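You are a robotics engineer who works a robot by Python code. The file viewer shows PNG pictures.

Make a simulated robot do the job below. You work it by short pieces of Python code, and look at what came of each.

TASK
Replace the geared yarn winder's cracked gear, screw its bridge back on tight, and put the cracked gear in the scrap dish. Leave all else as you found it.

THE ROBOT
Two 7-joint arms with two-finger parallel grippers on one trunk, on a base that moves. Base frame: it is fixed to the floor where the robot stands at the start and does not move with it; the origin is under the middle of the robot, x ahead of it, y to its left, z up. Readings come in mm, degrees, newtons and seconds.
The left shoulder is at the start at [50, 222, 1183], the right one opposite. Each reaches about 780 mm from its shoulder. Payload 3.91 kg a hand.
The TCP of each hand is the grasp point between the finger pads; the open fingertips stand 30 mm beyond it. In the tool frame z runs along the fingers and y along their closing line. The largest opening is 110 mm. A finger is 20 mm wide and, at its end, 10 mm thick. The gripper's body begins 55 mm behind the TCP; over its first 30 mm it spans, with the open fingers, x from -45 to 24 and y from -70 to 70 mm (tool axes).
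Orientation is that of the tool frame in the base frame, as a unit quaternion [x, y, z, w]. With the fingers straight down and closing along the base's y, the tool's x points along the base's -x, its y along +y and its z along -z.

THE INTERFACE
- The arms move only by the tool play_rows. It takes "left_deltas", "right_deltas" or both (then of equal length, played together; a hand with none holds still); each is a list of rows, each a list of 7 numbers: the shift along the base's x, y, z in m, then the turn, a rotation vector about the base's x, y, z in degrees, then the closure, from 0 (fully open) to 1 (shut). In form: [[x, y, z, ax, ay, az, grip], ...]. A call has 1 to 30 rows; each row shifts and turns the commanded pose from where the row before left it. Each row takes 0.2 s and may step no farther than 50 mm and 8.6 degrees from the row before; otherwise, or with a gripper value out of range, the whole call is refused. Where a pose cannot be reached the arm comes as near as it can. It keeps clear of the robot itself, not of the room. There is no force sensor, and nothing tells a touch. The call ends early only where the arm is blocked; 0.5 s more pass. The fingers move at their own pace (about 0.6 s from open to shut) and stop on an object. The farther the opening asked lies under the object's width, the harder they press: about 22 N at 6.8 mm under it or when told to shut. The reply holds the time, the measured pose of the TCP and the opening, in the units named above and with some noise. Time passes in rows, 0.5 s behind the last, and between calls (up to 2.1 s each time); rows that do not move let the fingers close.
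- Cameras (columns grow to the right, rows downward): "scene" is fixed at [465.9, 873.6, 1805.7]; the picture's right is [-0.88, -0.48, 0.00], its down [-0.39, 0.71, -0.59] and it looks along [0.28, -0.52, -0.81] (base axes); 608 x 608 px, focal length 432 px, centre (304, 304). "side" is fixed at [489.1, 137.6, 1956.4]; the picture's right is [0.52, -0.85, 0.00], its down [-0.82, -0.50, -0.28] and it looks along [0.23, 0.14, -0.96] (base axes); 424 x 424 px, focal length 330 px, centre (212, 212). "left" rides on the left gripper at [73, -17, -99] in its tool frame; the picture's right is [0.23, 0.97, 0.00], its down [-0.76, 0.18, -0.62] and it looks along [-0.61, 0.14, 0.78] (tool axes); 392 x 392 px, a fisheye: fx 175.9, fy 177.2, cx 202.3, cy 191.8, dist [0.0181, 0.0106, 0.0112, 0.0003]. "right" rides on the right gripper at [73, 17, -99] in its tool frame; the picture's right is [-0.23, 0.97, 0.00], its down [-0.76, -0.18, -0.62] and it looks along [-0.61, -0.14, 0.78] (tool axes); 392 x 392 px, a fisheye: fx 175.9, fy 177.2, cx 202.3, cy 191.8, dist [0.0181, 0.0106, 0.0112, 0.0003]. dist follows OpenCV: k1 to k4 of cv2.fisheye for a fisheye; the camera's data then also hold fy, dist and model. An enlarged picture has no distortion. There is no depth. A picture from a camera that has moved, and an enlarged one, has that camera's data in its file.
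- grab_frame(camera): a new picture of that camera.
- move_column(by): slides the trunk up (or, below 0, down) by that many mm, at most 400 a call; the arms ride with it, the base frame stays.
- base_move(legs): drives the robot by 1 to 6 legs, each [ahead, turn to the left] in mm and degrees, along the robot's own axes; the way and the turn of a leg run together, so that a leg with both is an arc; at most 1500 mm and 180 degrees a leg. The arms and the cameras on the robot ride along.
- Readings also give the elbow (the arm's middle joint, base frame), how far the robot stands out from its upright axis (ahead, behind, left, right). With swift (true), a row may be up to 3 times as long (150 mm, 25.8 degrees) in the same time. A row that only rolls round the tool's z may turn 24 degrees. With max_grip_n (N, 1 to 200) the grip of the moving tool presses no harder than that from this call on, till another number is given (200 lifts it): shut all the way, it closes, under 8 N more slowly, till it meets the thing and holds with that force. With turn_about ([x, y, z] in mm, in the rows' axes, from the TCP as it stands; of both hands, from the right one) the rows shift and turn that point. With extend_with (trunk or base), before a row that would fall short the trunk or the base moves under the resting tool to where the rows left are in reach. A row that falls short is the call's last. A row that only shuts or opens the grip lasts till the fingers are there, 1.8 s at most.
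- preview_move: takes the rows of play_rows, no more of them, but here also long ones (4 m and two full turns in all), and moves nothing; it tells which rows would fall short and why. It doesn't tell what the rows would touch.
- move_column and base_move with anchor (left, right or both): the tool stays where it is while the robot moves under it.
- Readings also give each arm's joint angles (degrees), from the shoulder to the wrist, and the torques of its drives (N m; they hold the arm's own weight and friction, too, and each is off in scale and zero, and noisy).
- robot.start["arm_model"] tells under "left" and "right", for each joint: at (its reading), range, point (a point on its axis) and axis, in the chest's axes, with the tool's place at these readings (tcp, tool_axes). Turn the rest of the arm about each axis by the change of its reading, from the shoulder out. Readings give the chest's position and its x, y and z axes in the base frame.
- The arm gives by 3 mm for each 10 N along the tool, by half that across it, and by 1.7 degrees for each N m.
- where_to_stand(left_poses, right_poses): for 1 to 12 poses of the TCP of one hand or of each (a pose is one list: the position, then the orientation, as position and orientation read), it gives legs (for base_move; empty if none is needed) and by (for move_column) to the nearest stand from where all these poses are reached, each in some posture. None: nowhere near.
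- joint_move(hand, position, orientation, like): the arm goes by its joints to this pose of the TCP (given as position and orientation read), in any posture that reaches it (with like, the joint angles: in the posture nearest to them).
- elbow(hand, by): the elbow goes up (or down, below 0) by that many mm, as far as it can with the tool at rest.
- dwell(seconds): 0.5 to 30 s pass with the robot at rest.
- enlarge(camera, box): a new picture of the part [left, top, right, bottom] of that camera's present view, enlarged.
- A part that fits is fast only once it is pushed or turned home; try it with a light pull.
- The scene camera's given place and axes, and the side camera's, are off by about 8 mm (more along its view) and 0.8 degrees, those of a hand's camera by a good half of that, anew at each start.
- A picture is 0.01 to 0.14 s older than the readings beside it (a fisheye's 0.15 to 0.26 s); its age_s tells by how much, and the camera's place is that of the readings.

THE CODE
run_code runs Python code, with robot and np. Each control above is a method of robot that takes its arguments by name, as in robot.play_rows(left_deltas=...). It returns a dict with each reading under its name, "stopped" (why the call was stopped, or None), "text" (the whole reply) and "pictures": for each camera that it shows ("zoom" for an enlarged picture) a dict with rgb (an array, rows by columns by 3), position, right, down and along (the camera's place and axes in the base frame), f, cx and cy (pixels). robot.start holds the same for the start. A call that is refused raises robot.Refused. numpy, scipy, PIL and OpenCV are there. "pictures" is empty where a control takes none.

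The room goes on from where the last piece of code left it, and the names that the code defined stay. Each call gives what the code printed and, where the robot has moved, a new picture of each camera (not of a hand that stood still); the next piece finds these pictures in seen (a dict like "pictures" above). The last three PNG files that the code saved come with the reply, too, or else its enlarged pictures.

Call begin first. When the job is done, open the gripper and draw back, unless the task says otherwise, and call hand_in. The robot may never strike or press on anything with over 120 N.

Request:
begin()

```text
The code runs in /workdir/runs/start0.
t: 0.0
left_position: [295.7, 170.8, 1142.6]
left_orientation: [-0.001, 1.0, -0.001, -0.001]
left_opening: 110.0
left_joint angles: [122.9, 52.0, -91.8, 127.9, 120.9, -96.3, 77.4]
left_joint torques: [11.06, -1.46, 3.5, -1.79, 0.08, 0.08, 0.04]
left_elbow: [216.0, 447.3, 1291.2]
right_position: [392.5, -90.3, 1085.4]
right_orientation: [0.0, 1.0, 0.0, 0.001]
right_opening: 110.0
right_joint angles: [91.5, 30.7, -73.9, 107.4, -83.5, 105.7, -102.1]
right_joint torques: [11.51, -0.43, 6.13, 0.71, 0.04, 0.08, 0.2]
right_elbow: [315.3, -357.3, 1196.1]
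trunk travel left (down, up): [-425.0, 57.0]
robot x, y, heading: [-3.1, -0.5, -0.3]
stands out: [438.0, 293.0, 504.0, 421.0]
chest position: [0.3, -0.0, 1183.0]
chest axes: [[1.0, 0.0, 0.0], [0.0, 1.0, 0.0], [0.0, 0.0, 1.0]]
at 0 s; pictures: scene, right, left, side
```

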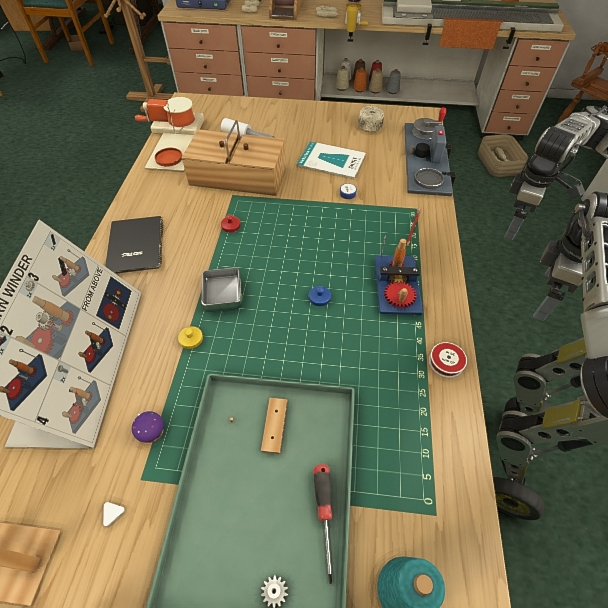

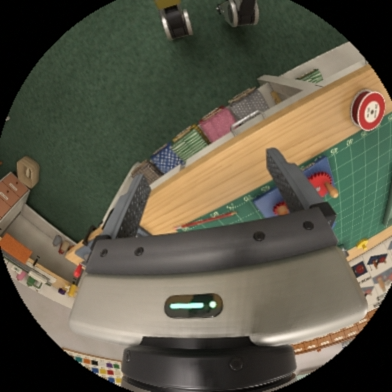

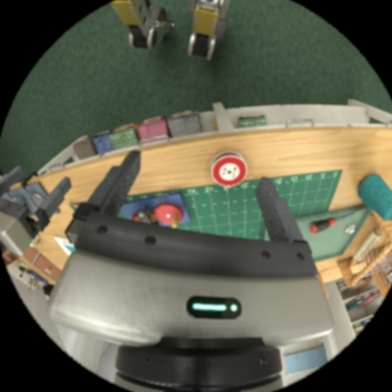

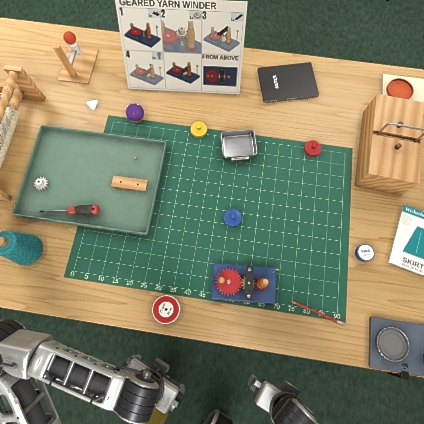

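```python
from PIL import Image
import os
print(robot.start.keys())
print(robot.start['arm_model'])
def zoom(cam, box, name):
    r = robot.enlarge(camera=cam, box=box)
    p = r['pictures']['zoom']
    Image.fromarray(p['rgb']).save(name)
    return p
z1 = zoom('side',[115,0,255,100],'card.png')
z2 = zoom('side',[205,250,285,315],'w_side.png')
z3 = zoom('scene',[355,225,450,320],'w_scene.png')
print({k:v for k,v in z3.items() if k!='rgb'}, z3['rgb'].shape)
```

```text
dict_keys(['stopped', 'text', 't', 'left_position', 'left_orientation', 'left_opening', 'left_joint angles', 'left_joint torques', 'left_elbow', 'right_position', 'right_orientation', 'right_opening', 'right_joint angles', 'right_joint torques', 'right_elbow', 'trunk travel left (down, up)', 'robot x, y, heading', 'stands out', 'chest position', 'chest axes', 'pictures', 'arm_model'])
{'left': {'at': [122.92, 52.03, -91.76, 127.92, 120.94, -96.35, 77.45], 'range': [[-66.0, 170.0], [-23.0, 147.0], [-147.0, 147.0], [2.0, 144.0], [-164.0, 164.0], [-115.0, 115.0], [-172.0, 172.0]], 'point': [[50.0, 157.8, 0.0], [50.0, 222.2, 0.0], [96.1, 292.6, 29.8], [217.3, 444.6, 107.5], [253.8, 360.1, 128.1], [296.4, 170.2, 150.0], [296.5, 170.1, 95.0]], 'axis': [[0.0, -1.0, 0.0], [-0.5434, 0.0, 0.8395], [-0.5164, -0.7884, -0.3343], [0.5229, 0.0189, -0.8522], [-0.2177, 0.9696, -0.1121], [-0.9757, -0.2191, -0.0002], [-0.0005, 0.0015, 1.0]], 'slides': [False, False, False, False, False, False, False], 'tcp': [296.5, 169.9, -40.0], 'tool_axes': [[-1.0, -0.0018, -0.0005], [-0.0018, 1.0, -0.0015], [0.0005, -0.0015, -1.0]]}, 'right': {'at': [91.53, 30.67, -73.88, 107.45, -83.48, 105.68, -102.09], 'range': [[-66.0, 170.0], [-23.0, 147.0], [-147.0, 147.0], [2.0, 144.0], [-164.0, 164.0], [-115.0, 115.0], [-172.0, 172.0]], 'point':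 [[50.0, -157.8, 0.0], [50.0, -222.2, 0.0], [126.8, -267.8, 2.1], [315.5, -357.5, 12.7], [353.5, -275.5, 39.7], [393.1, -91.2, 92.7], [393.1, -91.2, 37.7]], 'axis': [[0.0, -1.0, 0.0], [0.0267, 0.0, -0.9996], [0.8598, -0.51, 0.023], [-0.1672, -0.2388, 0.9566], [0.2024, 0.9412, 0.2703], [-0.9777, 0.2102, 0.0003], [-0.0003, 0.0002, -1.0]], 'slides': [False, False, False, False, False, False, False], 'tcp': [393.1, -91.2, -97.3], 'tool_axes': [[-1.0, 0.0007, 0.0003], [0.0007, 1.0, 0.0002], [-0.0003, 0.0002, -1.0]]}}
{'position': array([ 465.9,  873.6, 1805.7]), 'right': array([-0.8781, -0.4785,  0.    ]), 'down': array([-0.3875,  0.7112, -0.5866]), 'along': array([ 0.2807, -0.5151, -0.8099]), 'f': 2764.2, 'cx': -326.4, 'cy': 505.6, 'age_s': 0.067} (608, 608, 3)
at 0 s; pictures: card.png, w_side.png, w_scene.png
```

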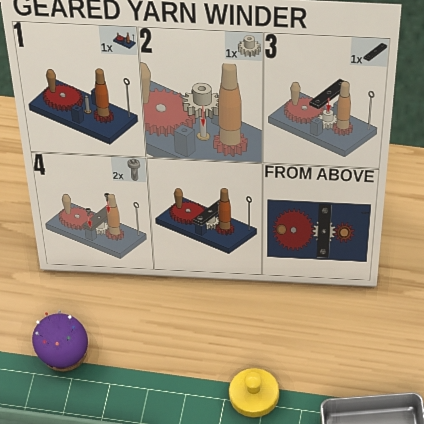

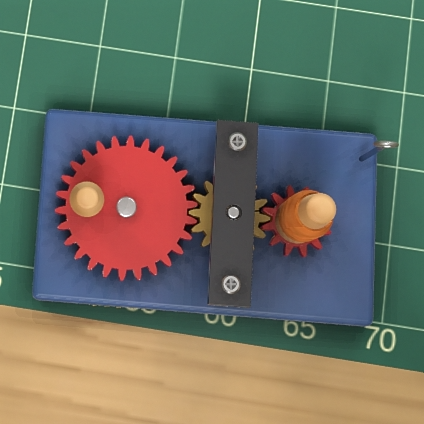

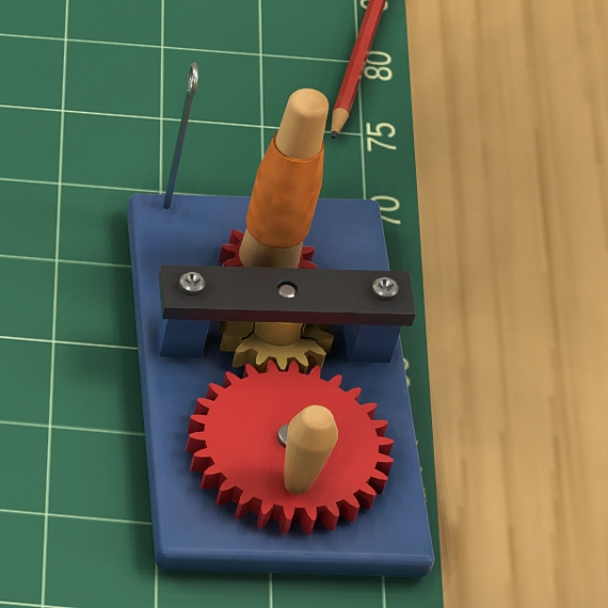

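```python
z1 = zoom('scene',[220,380,380,608],'tray.png')
z2 = zoom('side',[10,120,170,240],'tray_side.png')
z3 = zoom('scene',[0,220,150,450],'card2.png')
```

```text
at 0 s; pictures: tray.png, tray_side.png, card2.png
```

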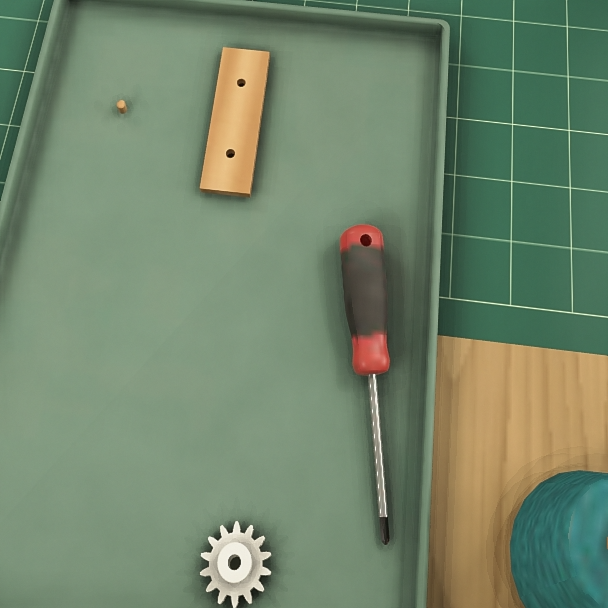

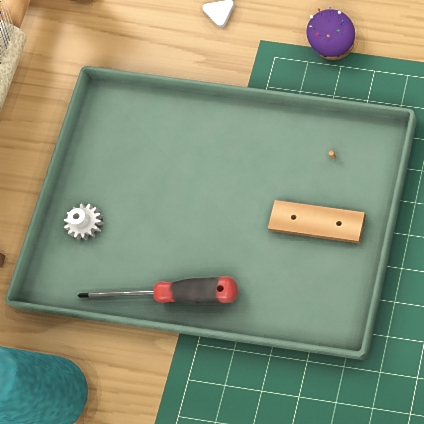

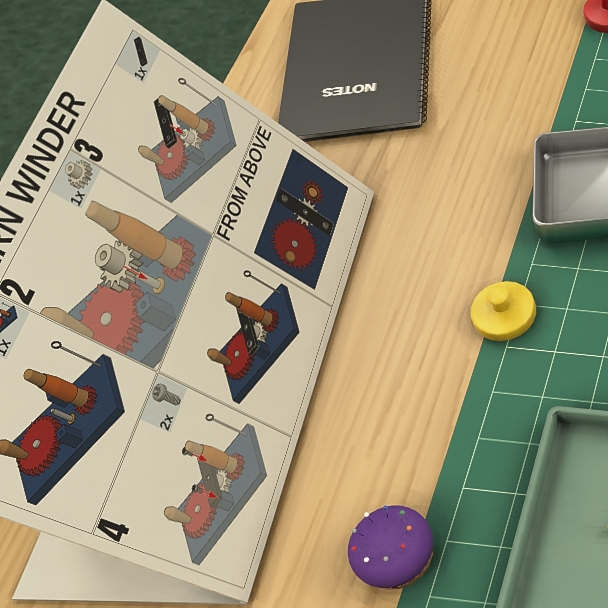

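```python
z1 = zoom('side',[118,2,200,62],'a.png')
z2 = zoom('side',[170,40,250,100],'b.png')
z3 = zoom('scene',[160,200,360,360],'c.png')
```

```text
at 0 s; pictures: a.png, b.png, c.png
```

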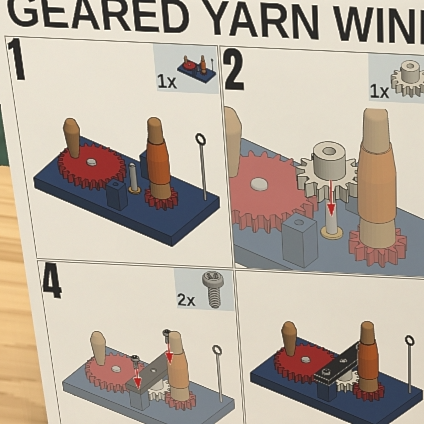

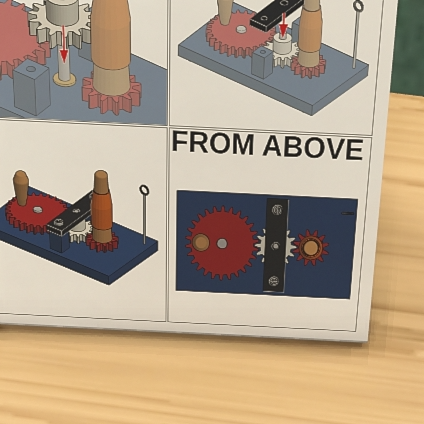

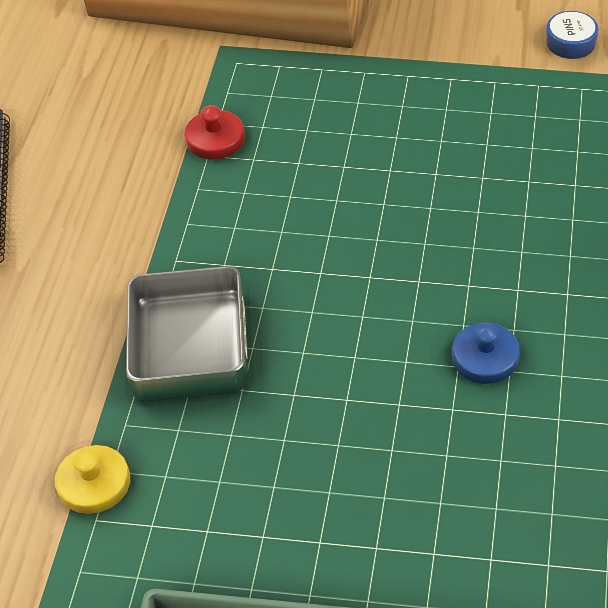

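```python
import cv2
from scipy.spatial.transform import Rotation as Rot
np.set_printoptions(precision=2, suppress=True, linewidth=160)
def ray(p, u, v):
    if 'dist' in p and p.get('dist') is not None and p.get('model','')!='pinhole':
        K=np.array([[p['f'],0,p['cx']],[0,p.get('fy',p['f']),p['cy']],[0,0,1.]])
        xd=(u-p['cx'])/p['f']; yd=(v-p['cy'])/p.get('fy',p['f'])
        rd=np.hypot(xd,yd); th=rd; k=p['dist']
        for _ in range(20):
            g=th*(1+k[0]*th**2+k[1]*th**4+k[2]*th**6+k[3]*th**8)-rd
            dg=1+3*k[0]*th**2+5*k[1]*th**4+7*k[2]*th**6+9*k[3]*th**8
            th-=g/dg
        s=np.sin(th)/max(rd,1e-12)
        d=np.array(p['right'])*xd*s+np.array(p['down'])*yd*s+np.array(p['along'])*np.cos(th)
    else:
        d=np.array(p['right'])*(u-p['cx'])/p['f']+np.array(p['down'])*(v-p['cy'])/p.get('fy',p['f'])+np.array(p['along'])
    return np.array(p['position'],float), d/np.linalg.norm(d)
def proj(p, X):
    d=np.array(X,float)-np.array(p['position'])
    x,y,z=d@np.array(p['right']),d@np.array(p['down']),d@np.array(p['along'])
    if 'dist' in p and p.get('dist') is not None and p.get('model','')!='pinhole':
        r=np.hypot(x,y); th=np.arctan2(r,z); k=p['dist']
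        rd=th*(1+k[0]*th**2+k[1]*th**4+k[2]*th**6+k[3]*th**8)
        return np.array([p['cx']+p['f']*rd*x/r, p['cy']+p.get('fy',p['f'])*rd*y/r])
    return np.array([p['cx']+p['f']*x/z, p['cy']+p.get('fy',p['f'])*y/z])
def tri(*obs):
    A=np.zeros((3,3)); b=np.zeros(3); rs=[]
    for p,u,v in obs:
        o,d=ray(p,u,v); M=np.eye(3)-np.outer(d,d); A+=M; b+=M@o; rs.append((o,M))
    X=np.linalg.solve(A,b)
    return X,[round(float(np.linalg.norm(M@(X-o))),2) for o,M in rs]
def onz(p,u,v,z):
    o,d=ray(p,u,v); return o+d*(z-o[2])/d[2]
ws = zoom('side',[205,250,285,315],'w_side.png')
wc = zoom('scene',[355,225,450,320],'w_scene.png')
tc = zoom('scene',[220,380,380,608],'tray.png')
ts = zoom('side',[10,120,170,240],'tray_side.png')
for n,a,b in [('screwFar',(192,282),(237,141)),('screwNear',(385,287),(231,284)),('axle',(287,290),(233,212)),('spindle top',(308,100),(318,210)),('crank top',(314,418),(86,199)),('eye',(194,78),(386,146)),('base c1',(157,555),(48,111)),('base c2',(432,562),(34,298)),('base c3',(379,201),(373,324)),('base c4',(129,196),(376,134))]:
    print(n,tri((wc,*a),(ws,*b)))
for n,a,b in [('hole1',(241,83),(339,223)),('hole2',(230,153),(293,217)),('peg',(121,103),(331,153)),('gear',(234,562),(77,216)),('tip',(385,545),(78,295)),('hanghole',(366,240),(220,288)),('shaft start',(373,375),(153,292)),('end',(362,226),(238,290))]:
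    print(n,tri((tc,*a),(ts,*b)))
S=robot.start['pictures']
print({k:v for k,v in S['left'].items() if k!='rgb'})
for n,a,b in [('mat c1',(141,479),(108,116)),('mat c2',(436,514),(64,276)),('mat c3',(417,208),(345,322)),('mat c4',(232,195),(352,147)),('dish',(222,287),(239,145))]:
    print(n,tri((S['scene'],*a),(S['side'],*b)))
```

```text
screwFar (array([643.19,  95.26, 910.12]), [4.12, 4.12])
screwNear (array([570.2 ,  57.67, 908.83]), [4.02, 4.02])
axle (array([606.64,  76.72, 906.18]), [4.07, 4.07])
spindle top (array([624.11,  41.94, 980.52]), [3.09, 3.09])
crank top (array([567.88, 154.03, 927.74]), [2.62, 2.62])
eye (array([678.51,  23.26, 951.18]), [4.18, 4.18])
base c1 (array([606.28, 202.6 , 866.55]), [2.74, 2.74])
base c2 (array([505.58, 151.68, 866.65]), [3.26, 3.26])
base c3 (array([596.6 , -29.97, 864.96]), [5.29, 5.29])
base c4 (array([697.53,  22.28, 865.75]), [4.87, 4.87])
hole1 (array([703.5 , 572.59, 872.14]), [2.27, 2.27])
hole2 (array([679.47, 628.84, 873.58]), [1.36, 1.36])
peg (array([780.25, 637.25, 877.34]), [1.31, 1.31])
gear (array([532.14, 866.45, 883.77]), [0.95, 0.95])
tip (array([447.89, 808.32, 864.07]), [1.35, 1.35])
hanghole (array([549.22, 642.14, 894.43]), [1.78, 1.78])
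shaft start (array([502.01, 720.21, 877.93]), [0.93, 0.93])
end (array([559.34, 629.48, 875.9 ]), [2.64, 2.64])
{'position': array([ 221.6,  153. , 1241.5]), 'right': array([-0.23,  0.97, -0.  ]), 'down': array([0.76, 0.18, 0.62]), 'along': array([ 0.61,  0.14, -0.78]), 'f': 175.9, 'cx': 202.3, 'cy': 191.8, 'fy': 177.2, 'dist': array([0.02, 0.01, 0.01, 0.  ]), 'model': 'fisheye', 'age_s': 0.219}
mat c1 (array([875.79, 831.62, 859.22]), [1.18, 1.18])
mat c2 (array([316.57, 601.11, 859.64]), [2.75, 2.75])
mat c3 (array([ 663.45, -247.09,  852.39]), [5.13, 5.13])
mat c4 (array([1225.45,   -7.82,  860.05]), [7.62, 7.62])
dish (array([1010.91,  343.9 ,  884.94]), [3.1, 3.1])
at 0 s; pictures: w_scene.png, tray.png, tray_side.png
```

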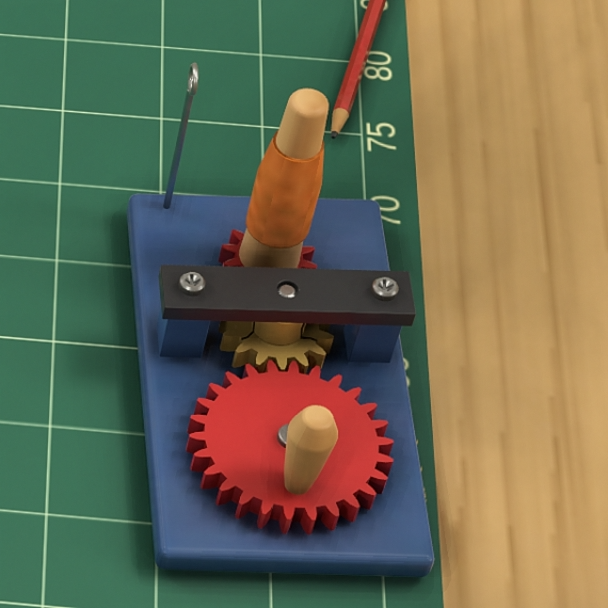

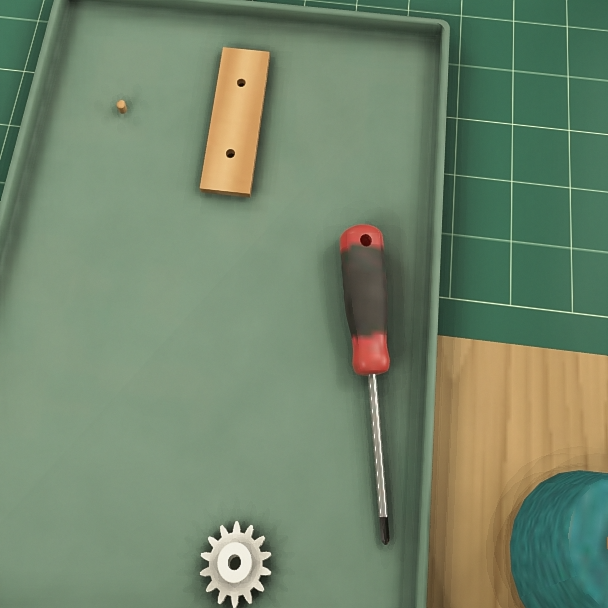

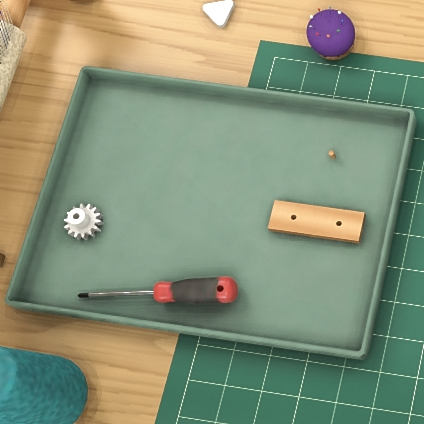

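```python
for uv in [(505,600),(480,400),(455,200),(443,105)]:
    print(onz(S['scene'],*uv,857))
for uv in [(0,305),(200,338),(360,365)]:
    print(onz(S['side'],*uv,857))
print('wheel', tri((S['scene'],517,497),(S['left'],201,45)))
print('wheel', tri((S['right'],243,10),(S['left'],201,45)))
print('wheel', tri((S['right'],177,24),(S['left'],145,37)))
z=zoom('scene',[408,100,608,300],'a.png')
z=zoom('scene',[408,300,608,540],'b.png')
q=[0,1,0,0]
for name,poses in [('screw',[[643,95,1080]+q,[570,57,1080]+q]),('gear',[[532,866,890]+q]),('dish',[[1011,344,930]+q]),('holes',[[703,572,1050]+q,[679,629,1050]+q]),('driver',[[535,665,880]+q])]:
    for h in ['left','right']:
        r=robot.where_to_stand(**{h+'_poses':poses})
        print(name,h,r['text'])
```

```text
[157.85 677.61 857.  ]
[301.18 316.65 857.  ]
[ 560.97 -337.58  857.  ]
[ 776.45 -878.84  857.  ]
[140.   719.73 857.  ]
[389.24 120.51 857.  ]
[ 578.02 -337.77  857.  ]
wheel (array([ -5.19, 133.67,  39.51]), [69.74, 69.74])
wheel (array([115.28, 121.62, 455.  ]), [0.24, 0.24])
wheel (array([ 109.78, -123.83,  413.28]), [2.07, 2.07])
screw left legs: [[150.0, 0.0]]
by: 0.0
screw right legs: [[0.0, 45.0], [106.1, 0.0], [0.0, -15.0]]
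by: 0.0
gear left legs: [[0.0, -90.0], [-450.0, 0.0], [0.0, 60.0]]
by: 0.0
gear right legs: [[0.0, -90.0], [-450.0, 0.0], [0.0, 180.0]]
by: -100.0
dish left legs: None
by: None
dish right legs: None
by: None
holes left legs: [[0.0, 71.6], [237.2, 0.0], [0.0, -101.6]]
by: 0.0
holes right legs: [[0.0, -90.0], [-450.0, 0.0], [0.0, 180.0]]
by: 0.0
driver left legs: [[0.0, 71.6], [237.2, 0.0], [0.0, -71.6]]
by: -100.0
driver right legs: [[0.0, -90.0], [-450.0, 0.0], [0.0, 150.0]]
by: 0.0
at 0 s; pictures: scene, side, a.png, b.png
```

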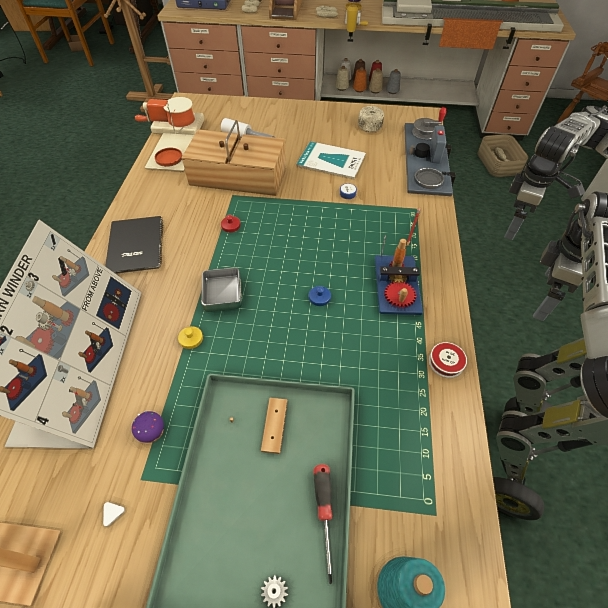

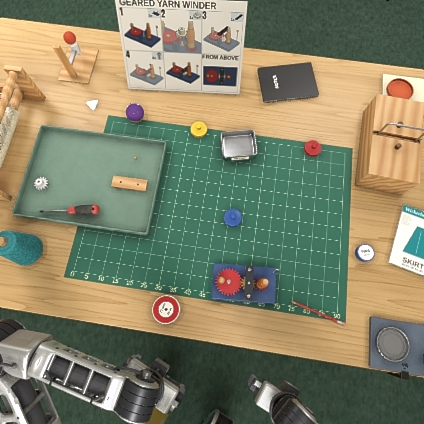

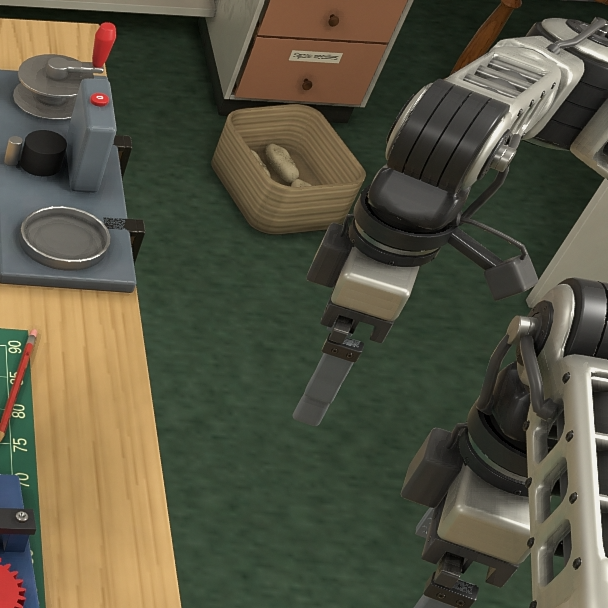

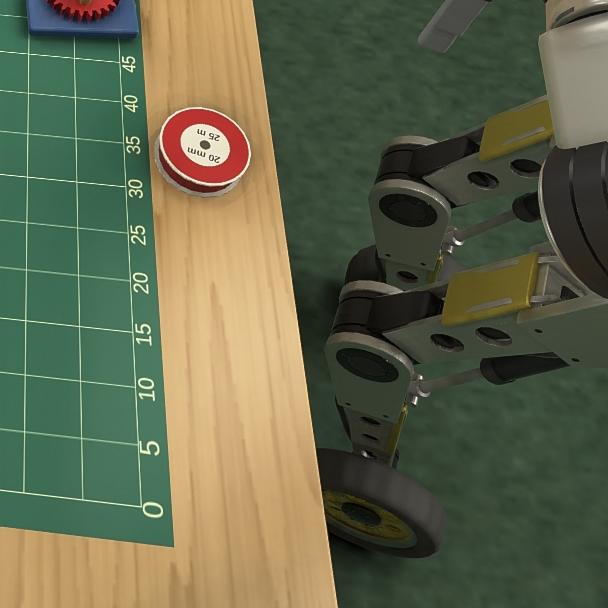

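```python
import time
zl=zoom('left',[70,0,290,220],'a.png')
zr=zoom('right',[120,0,340,220],'b.png')
print({k:v for k,v in zl.items() if k!='rgb'})
print({k:v for k,v in zr.items() if k!='rgb'})
```

```text
{'position': array([ 221.6,  153. , 1241.5]), 'right': array([-0.23,  0.97, -0.  ]), 'down': array([0.76, 0.18, 0.62]), 'along': array([ 0.61,  0.14, -0.78]), 'f': 91.4, 'cx': 195.8, 'cy': 195.8, 'age_s': 0.219}
{'position': array([ 321.3,  -74.9, 1182.8]), 'right': array([ 0.23,  0.97, -0.  ]), 'down': array([ 0.76, -0.18,  0.62]), 'along': array([ 0.61, -0.14, -0.78]), 'f': 133.0, 'cx': 106.6, 'cy': 285.0, 'age_s': 0.215}
at 0 s; pictures: a.png, b.png
```

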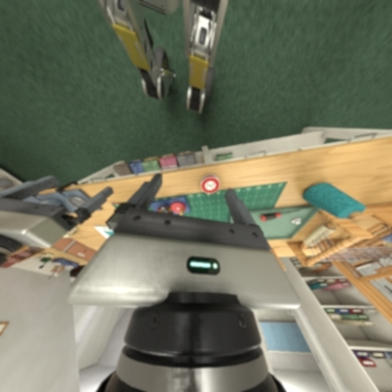

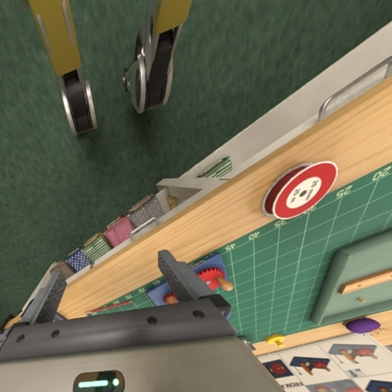

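```python
th=np.radians(22.0); N=np.array([np.cos(th),np.sin(th),0]); T=np.array([-np.sin(th),np.cos(th),0])
def dl(X): return np.array([X@N,X@T,X[2]])
a=zoom('left',[130,80,290,160],'a.png')
b=zoom('right',[170,50,330,160],'b.png')
print(a['f'],b['f'])
```

```text
348.4 288.1
at 0 s; pictures: a.png, b.png
```

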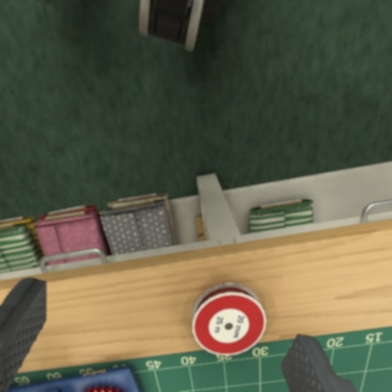

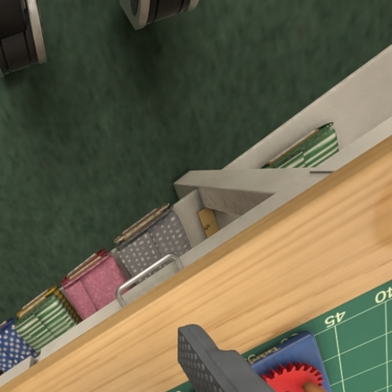

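```python
print({k:v for k,v in a.items() if k!='rgb'})
for n,pa,pb in [('leg foot',(197,177),(175,183)),('leg foot2',(215,174),(189,171)),('handle r',(101,251),(174,257)),('handle l',(42,260),(118,292)),('ribbon',(229,326),None),('fabric',(165,199),(170,208)),('green',(311,201),(333,124))]:
    if pb: 
        X,e=tri((a,*pa),(b,*pb)); print(n,X,dl(X),e)
print(onz(b,45,60,430), onz(a,165,43,430))
```

```text
{'position': array([ 221.6,  153. , 1241.5]), 'right': array([-0.23,  0.97, -0.  ]), 'down': array([0.76, 0.18, 0.62]), 'along': array([ 0.61,  0.14, -0.78]), 'f': 348.4, 'cx': 174.0, 'cy': 365.3, 'age_s': 0.219}
leg foot [434.74 280.96 -70.09] [508.33  97.65 -70.09] [2.51, 2.51]
leg foot2 [ 417.4   343.23 -117.75] [ 515.58  161.88 -117.75] [0.7, 0.7]
handle r [474.19  78.81 633.51] [ 469.19 -104.56  633.51] [3.1, 3.1]
handle l [512.82 -22.84 635.  ] [ 466.92 -213.29  635.  ] [1.65, 1.65]
fabric [459.57 182.82 225.74] [494.6   -2.65 225.74] [3.88, 3.88]
green [376.63 575.7  209.83] [564.86 392.7  209.83] [4.39, 4.39]
[167.07 -78.23 430.  ] [166.62 123.03 430.  ]
at 0 s; pictures: none, as the robot has not moved
```

```python
L=[]
for i in range(8):
    r=robot.dwell(seconds=0.5)
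    L.append(list(r['left_position'])+list(r['right_position'])+list(r['robot x, y, heading'])+list(r['chest position']))
    if i<3: print(r['right_orientation'], r['right_joint angles'], r['right_joint torques'], r['right_opening'])
L=np.array(L); print(L); print(L.mean(0),L.std(0))
print(r['text'])
r=robot.grab_frame(camera='right'); print(r.keys()); print(r['pictures']['right']['position'])
r=robot.grab_frame(camera='right'); print(r['pictures']['right']['position'])
np.set_printoptions(precision=5)
print(r['pictures']['right'].keys(), r['pictures']['right']['right'], r['pictures']['right']['down'], r['pictures']['right']['along'], r['pictures']['right']['dist'])
print(S['right']['right'],S['right']['down'],S['right']['along'])
np.set_printoptions(precision=2)
```

```text
[0.0, 1.0, 0.0, 0.001] [91.5, 30.7, -73.9, 107.5, -83.5, 105.7, -102.1] [11.36, 0.1, 6.02, 0.54, 0.06, 0.09, 0.17] 110.0
[0.0, 1.0, 0.0, 0.001] [91.5, 30.7, -73.9, 107.4, -83.5, 105.7, -102.1] [11.41, -0.21, 6.21, 0.49, 0.05, 0.07, 0.12] 110.0
[0.0, 1.0, 0.0, 0.001] [91.5, 30.7, -73.9, 107.4, -83.5, 105.7, -102.1] [11.4, -0.12, 6.24, 0.49, 0.11, 0.06, 0.15] 110.0
[[ 295.8  170.8 1142.7  392.5  -90.3 1085.4   -3.1   -0.5   -0.3    0.3   -0.  1183. ]
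 [ 295.7  170.8 1142.7  392.5  -90.3 1085.4   -3.1   -0.5   -0.3    0.3   -0.  1183. ]
 [ 295.7  170.8 1142.6  392.5  -90.3 1085.4   -3.1   -0.5   -0.3    0.3   -0.  1183. ]
 [ 295.7  170.8 1142.6  392.5  -90.3 1085.4   -3.1   -0.5   -0.3    0.3   -0.  1183. ]
 [ 295.7  170.8 1142.6  392.5  -90.3 1085.4   -3.1   -0.5   -0.3    0.3   -0.  1183. ]
 [ 295.7  170.8 1142.6  392.5  -90.3 1085.4   -3.1   -0.5   -0.3    0.3   -0.  1183. ]
 [ 295.7  170.8 1142.7  392.5  -90.3 1085.4   -3.1   -0.5   -0.3    0.3   -0.  1183. ]
 [ 295.7  170.8 1142.6  392.5  -90.3 1085.4   -3.1   -0.5   -0.3    0.3   -0.  1183. ]]
[ 295.71  170.8  1142.64  392.5   -90.3  1085.4    -3.1    -0.5    -0.3     0.3     0.   1183.  ] [0.03 0.   0.05 0.   0.   0.   0.   0.   0.   0.   0.   0.  ]
t: 4.1
left_position: [295.7, 170.8, 1142.6]
left_orientation: [-0.001, 1.0, -0.001, -0.001]
left_opening: 110.0
left_joint angles: [122.9, 52.0, -91.8, 127.9, 120.9, -96.3, 77.4]
left_joint torques: [11.16, -1.77, 3.55, -1.64, 0.06, 0.06, 0.05]
left_elbow: [216.0, 447.3, 1291.2]
right_position: [392.5, -90.3, 1085.4]
right_orientation: [0.0, 1.0, 0.0, 0.001]
right_opening: 110.0
right_joint angles: [91.5, 30.7, -73.9, 107.4, -83.5, 105.7, -102.1]
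right_joint torques: [11.31, -0.09, 5.93, 0.29, 0.03, 0.06, 0.17]
right_elbow: [315.2, -354.1, 1198.9]
trunk travel left (down, up): [-425.0, 57.0]
robot x, y, heading: [-3.1, -0.5, -0.3]
stands out: [438.0, 293.0, 504.0, 421.0]
chest position: [0.3, -0.0, 1183.0]
chest axes: [[1.0, 0.0, 0.0], [0.0, 1.0, 0.0], [0.0, 0.0, 1.0]]
dict_keys(['stopped', 'text', 'taken', 'pictures'])
[ 321.3  -74.9 1182.8]
[ 321.3  -74.9 1182.8]
dict_keys(['position', 'right', 'down', 'along', 'f', 'cx', 'cy', 'fy', 'dist', 'model', 'age_s', 'rgb']) [ 0.2269  0.9739 -0.001 ] [ 0.7614 -0.1768  0.6238] [ 0.6074 -0.1423 -0.7816] [0.0181 0.0106 0.0112 0.0003]
[ 0.2269  0.9739 -0.001 ] [ 0.7614 -0.1767  0.6239] [ 0.6074 -0.1423 -0.7816]
at 4 s; pictures: scene, side
```

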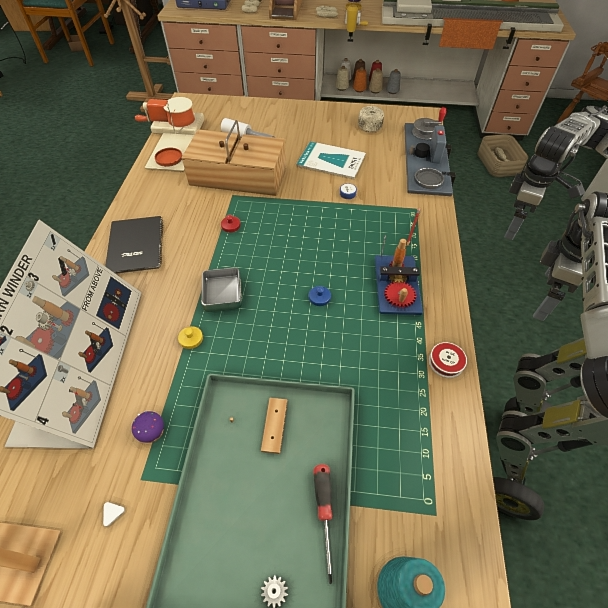

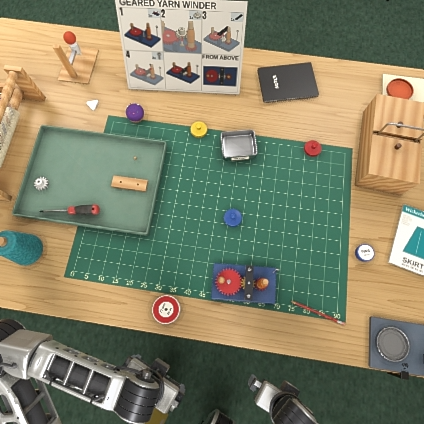

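```python
r=robot.base_move(legs=[[0,22],[190,0]])
print(r['text'])
```

```text
t: 12.7
left_position: [364.3, 330.6, 1142.5]
left_orientation: [-0.192, 0.981, 0.0, 0.0]
left_opening: 110.0
left_joint angles: [122.9, 52.0, -91.7, 127.9, 120.9, -96.4, 77.4]
left_joint torques: [10.82, -1.79, 3.59, -1.86, 0.06, 0.04, 0.0]
left_elbow: [190.4, 555.3, 1290.1]
right_position: [553.3, 126.4, 1085.1]
right_orientation: [-0.191, 0.982, 0.001, -0.001]
right_opening: 110.0
right_joint angles: [91.5, 30.7, -73.9, 107.4, -83.5, 105.7, -102.1]
right_joint torques: [11.54, -0.2, 6.08, 0.62, 0.13, 0.08, 0.17]
right_elbow: [578.5, -150.6, 1196.2]
trunk travel left (down, up): [-425.0, 57.0]
robot x, y, heading: [153.9, 64.6, 22.1]
stands out: [439.0, 293.0, 504.0, 421.0]
chest position: [153.9, 63.2, 1183.2]
chest axes: [[0.9267, 0.3759, -0.0005], [-0.3759, 0.9267, 0.0], [0.0005, 0.0002, 1.0]]
stopped in leg 2: the robot was blocked; the commanded pose is now the measured one
at 13 s; pictures: scene, right, left, side
```

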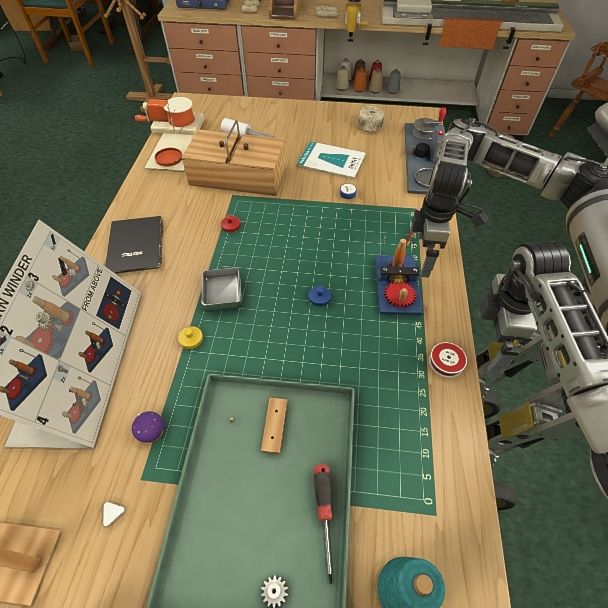

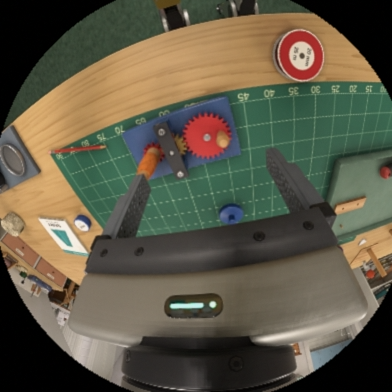

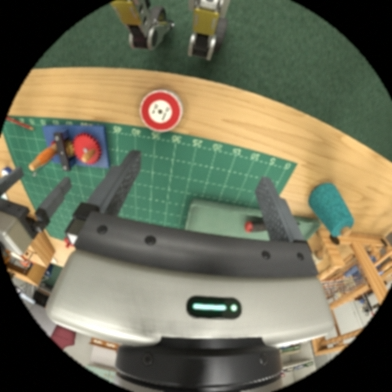

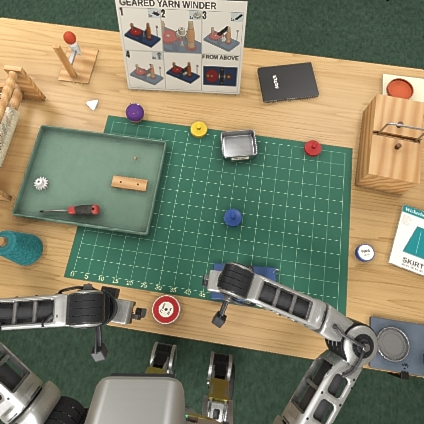

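```python
LAST=r
def meas(h,r=None):
    r=r or LAST
    return np.array(r[h+'_position'],float), Rot.from_quat(r[h+'_orientation'])
CMD={}
def sync(h=None):
    for k in ([h] if h else ['left','right']):
        p,R=meas(k); g=CMD[k][2] if k in CMD else 0.0
        CMD[k]=[p,R,g]
sync()
R0=Rot.from_quat([0,1,0,0])
def Rz(a): return Rot.from_euler('z',a,degrees=True)
def Rd(yaw): return Rz(yaw)*R0
def W(d,l,z): return N*d+T*l+np.array([0,0,z])
def mkrows(h,p,R,g=None,step=30,astep=8.0,n=None):
    p0,Ra,g0=CMD[h]
    p=p0 if p is None else np.array(p,float); R=Ra if R is None else R
    g=g0 if g is None else g
    dp=p-p0; rv=(R*Ra.inv()).as_rotvec(degrees=True)
    if n is None: n=int(max(1,np.ceil(np.linalg.norm(dp)/step-1e-9),np.ceil(np.linalg.norm(rv)/astep-1e-9)))
    return [list(map(float,list(dp/n/1000)+list(rv/n)+[g]))]*n
def apply(h,rows):
    p,R,g=CMD[h]
    for w in rows:
        p=p+np.array(w[:3])*1000; R=Rot.from_rotvec(w[3:6],degrees=True)*R; g=w[6]
    CMD[h]=[p,R,g]
def play(h,rows,**kw):
    global LAST
    for i in range(0,len(rows),30):
        c=rows[i:i+30]
        r=robot.play_rows(**{h+'_deltas':c},**kw); LAST=r
        apply(h,c)
        if r['stopped']:
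            print('STOPPED',r['text']); sync(h); return False
    return True
def goto(h,p=None,R=None,g=None,step=30,astep=8.0,n=None,**kw):
    return play(h,mkrows(h,p,R,g,step,astep,n),**kw)
def preview(h,p=None,R=None):
    rows=mkrows(h,p,R,None,45,8.5)
    if len(rows)>30: rows=mkrows(h,p,R,None,n=30)
    return robot.preview_move(**{h+'_deltas':rows})['text']
def err(h):
    p,R=meas(h); return p-CMD[h][0],(R*CMD[h][1].inv()).as_rotvec(degrees=True)
def st(h):
    p,R=meas(h); e=err(h)
    print(h,'pos',p,'dl',dl(p),'err',e[0],e[1],'open',LAST[h+'_opening'],'q',LAST[h+'_joint angles'],'tq',LAST[h+'_joint torques'])
def camnow(cam):
    return robot.grab_frame(camera=cam)['pictures'][cam]
def zoomat(cam,X,half=33,name=None,c=None):
    c=c or camnow(cam); u,v=proj(c,X); n=c['rgb'].shape[0]
    u=min(max(u,half),n-half); v=min(max(v,half),n-half)
    p=robot.enlarge(camera=cam,box=[int(round(u-half)),int(round(v-half)),int(round(u+half)),int(round(v+half))])['pictures']['zoom']
    if name: save(p['rgb'],name,2)
    return p
def save(rgb,name,s=1):
    im=Image.fromarray(np.asarray(rgb).astype(np.uint8))
    if s!=1: im=im.resize((int(im.width*s),int(im.height*s)),Image.BICUBIC)
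    im.save(name)
z=zoomat('right',[606,77,900],55,'a.png'); print(z['f'])
z=zoomat('right',[606,77,900],30,'b.png'); print(z['f'])
z=zoom('side',[130,320,250,424],'c.png')
```

```text
521.4
1015.5
at 13 s; pictures: a.png, b.png, c.png
```

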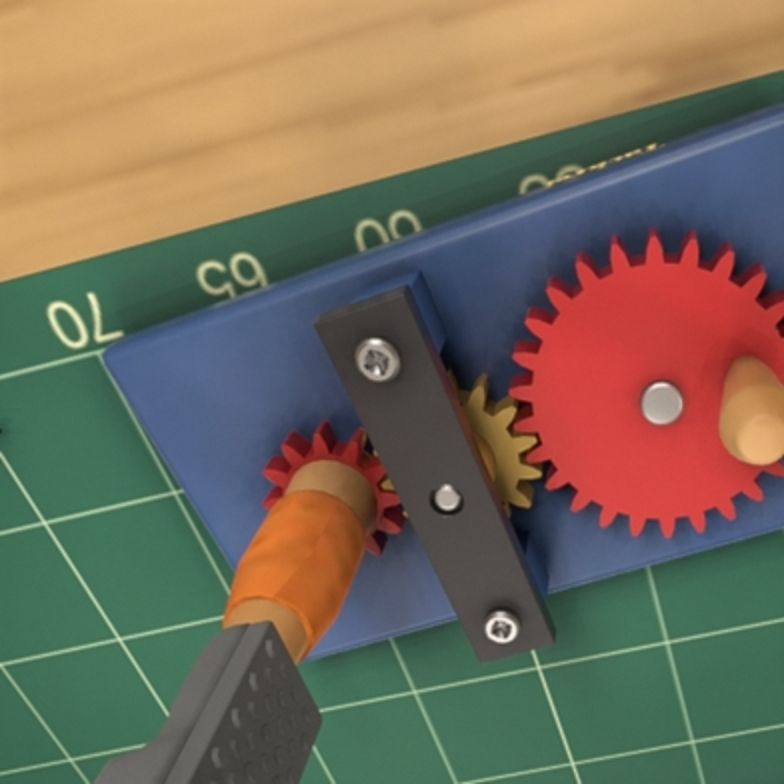

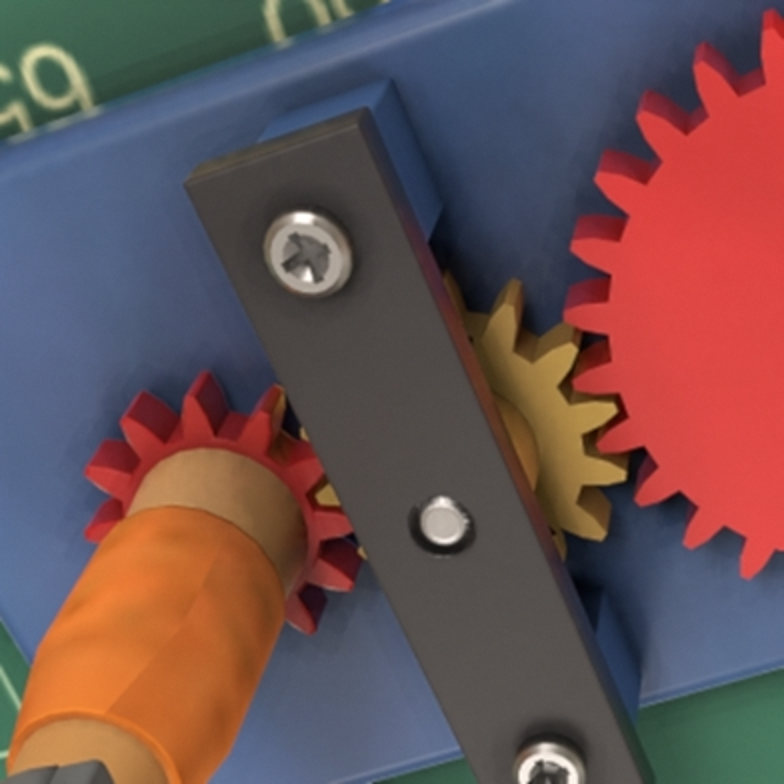

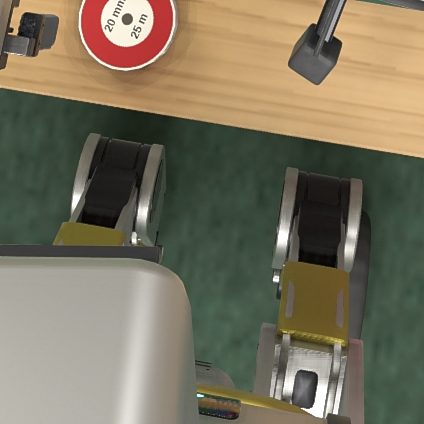

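```python
def projN(p, X):
    d=np.asarray(X,float)-np.array(p['position'])
    x,y,z=d@np.array(p['right']),d@np.array(p['down']),d@np.array(p['along'])
    if p.get('model','')=='fisheye':
        r=np.hypot(x,y)+1e-12; th=np.arctan2(r,z); k=p['dist']
        rd=th*(1+k[0]*th**2+k[1]*th**4+k[2]*th**6+k[3]*th**8)
        return np.stack([p['cx']+p['f']*rd*x/r, p['cy']+p.get('fy',p['f'])*rd*y/r],-1)
    z=np.where(z>1e-6,z,1e-6)
    return np.stack([p['cx']+p['f']*x/z, p['cy']+p.get('fy',p['f'])*y/z],-1)
def ortho(p,O,ex,ey,w,h,s,off=0.5):
    # pixel (i,j) centre -> O+ex*(i)/s+ey*(j)/s
    ii,jj=np.meshgrid(np.arange(int(w*s)),np.arange(int(h*s)))
    X=O+ii[...,None]/s*ex+jj[...,None]/s*ey
    uv=(projN(p,X)-off).astype(np.float32)
    return cv2.remap(p['rgb'],uv[...,0],uv[...,1],cv2.INTER_CUBIC,borderValue=0)
O=W(1200,500,858)
o1=ortho(S['side'],O,-T,-N,1050,750,1); o2=ortho(S['scene'],O,-T,-N,1050,750,1)
save(o1,'a.png'); save(o2,'b.png')
```

```text
at 13 s; pictures: a.png, b.png
```

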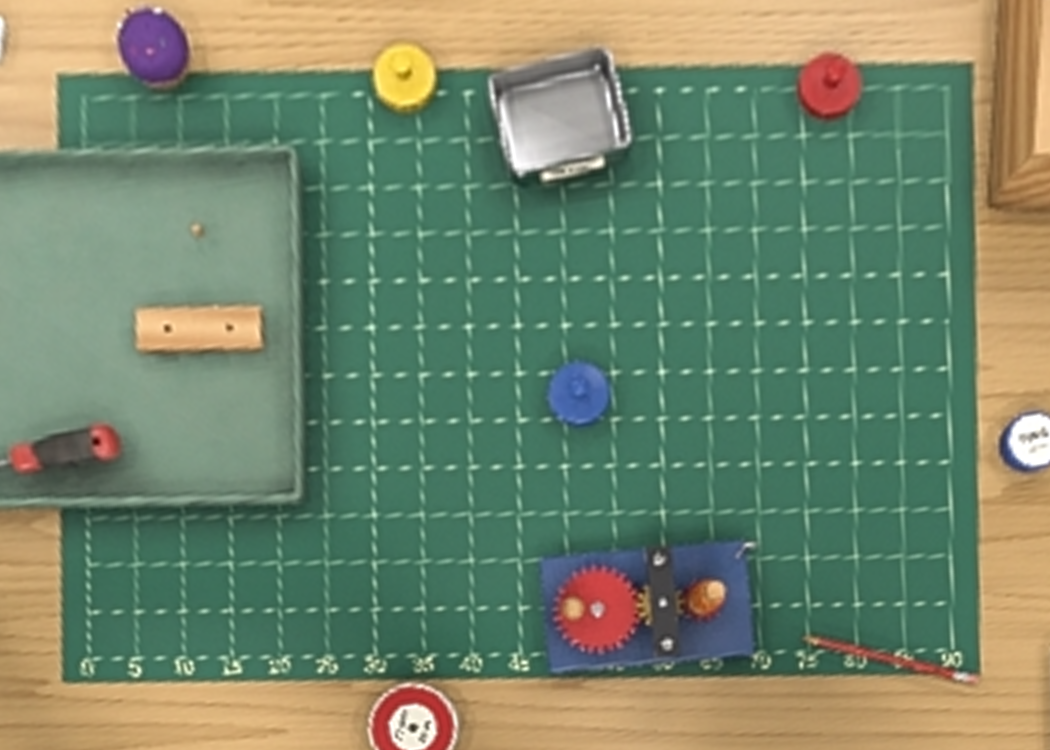

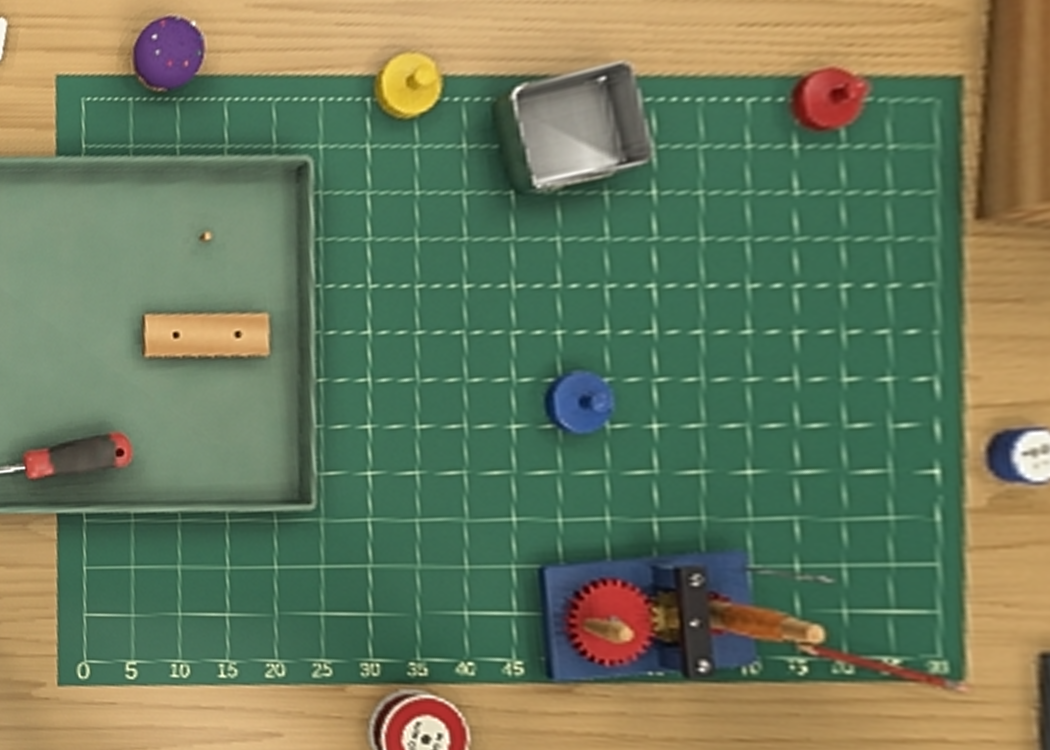

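```python
CAL=[]
def snap(h,boxes=([100,70,200,170],[190,70,290,170],[150,130,270,225])):
    global LAST
    LAST=robot.dwell(seconds=0.5)
    c=camnow(h); zs=[robot.enlarge(camera=h,box=list(b))['pictures']['zoom'] for b in boxes]
    CAL.append(dict(h=h,full=c,z=zs,tcp=meas(h),cmd=(CMD[h][0].copy(),CMD[h][1]),q=LAST[h+'_joint angles'],chest=LAST['chest position']))
def tilt(ax,a): return Rot.from_rotvec(np.array(ax,float)*a,degrees=True)
poses=[(W(700,-100,1070),Rd(22)),(W(740,-80,1060),Rd(60)),(W(720,-100,1070),Rd(-25)),(W(700,-80,1070),Rd(-68)),(W(680,-80,1070),Rd(-113)),(W(650,-80,1070),Rd(-158)),(W(680,-100,1070),Rd(-203))]
for p,R in poses:
    # keep the roll direction continuous
    ok=goto('right',p,R)
    snap('right'); st('right')
    if not ok: break
save(np.hstack([np.vstack([c['full']['rgb'] for c in CAL[i:i+2]]) for i in (0,2,4)]),'a.png')
```

```text
right pos [ 682.8  170.4 1070.4] dl [ 696.91  -97.79 1070.4 ] err [-3.69  0.89  0.4 ] [-0.02  0.11  0.01] open 110.0 q [95.8, 20.2, -84.1, 70.2, -87.5, 99.2, -129.5] tq [14.47, 0.44, 5.83, 0.96, 0.06, 0.08, 0.21]
right pos [ 711.5  199.8 1061.1] dl [ 734.54  -81.28 1061.1 ] err [-4.58 -3.23  1.1 ] [-0.3  -0.17 -3.03] open 110.0 q [95.4, 10.9, -85.1, 53.0, -89.5, 98.2, -172.5] tq [15.52, 0.21, 4.79, 0.98, 0.13, 0.07, 0.23]
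right pos [ 701.9  172.7 1072.9] dl [ 715.48 -102.81 1072.9 ] err [-3.13 -4.3   2.9 ] [-0.25 -0.06 -3.02] open 110.0 q [97.1, 17.7, -86.2, 63.2, -86.7, 98.5, -83.9] tq [14.43, -0.25, 5.72, 0.41, 0.08, 0.06, 0.19]
right pos [ 675.7  185.  1071.4] dl [ 695.8   -81.59 1071.4 ] err [-3.3  -3.05  1.4 ] [-0.32 -0.06 -3.2 ] open 110.0 q [97.3, 17.6, -86.4, 68.8, -85.7, 98.3, -35.1] tq [13.8, 0.52, 5.73, 0.49, 0.07, 0.09, 0.12]
right pos [ 657.4  176.6 1070.8] dl [ 675.69  -82.53 1070.8 ] err [-3.05 -3.96  0.8 ] [ 0.   -0.   -2.89] open 110.0 q [97.6, 20.6, -86.6, 75.8, -84.4, 97.6, 13.7] tq [13.62, -0.48, 6.32, 0.38, 0.04, 0.05, 0.13]
right pos [ 629.8  164.  1071.5] dl [ 645.38  -83.87 1071.5 ] err [-2.84 -5.32  1.5 ] [ 0.2   0.16 -2.89] open 110.0 q [98.4, 24.4, -87.1, 85.2, -82.7, 96.9, 64.5] tq [12.73, -0.29, 6.31, -0.1, 0.05, 0.06, 0.16]
right pos [ 663.9  159.  1071.8] dl [ 675.12 -101.28 1071.8 ] err [-4.05 -3.01  1.8 ] [ 0.16  0.2  -3.02] open 110.0 q [98.9, 23.9, -88.7, 77.6, -82.8, 96.4, 102.3] tq [13.79, -0.1, 6.12, 0.3, 0.09, 0.07, 0.15]
at 28 s; pictures: scene, right, side, a.png
```

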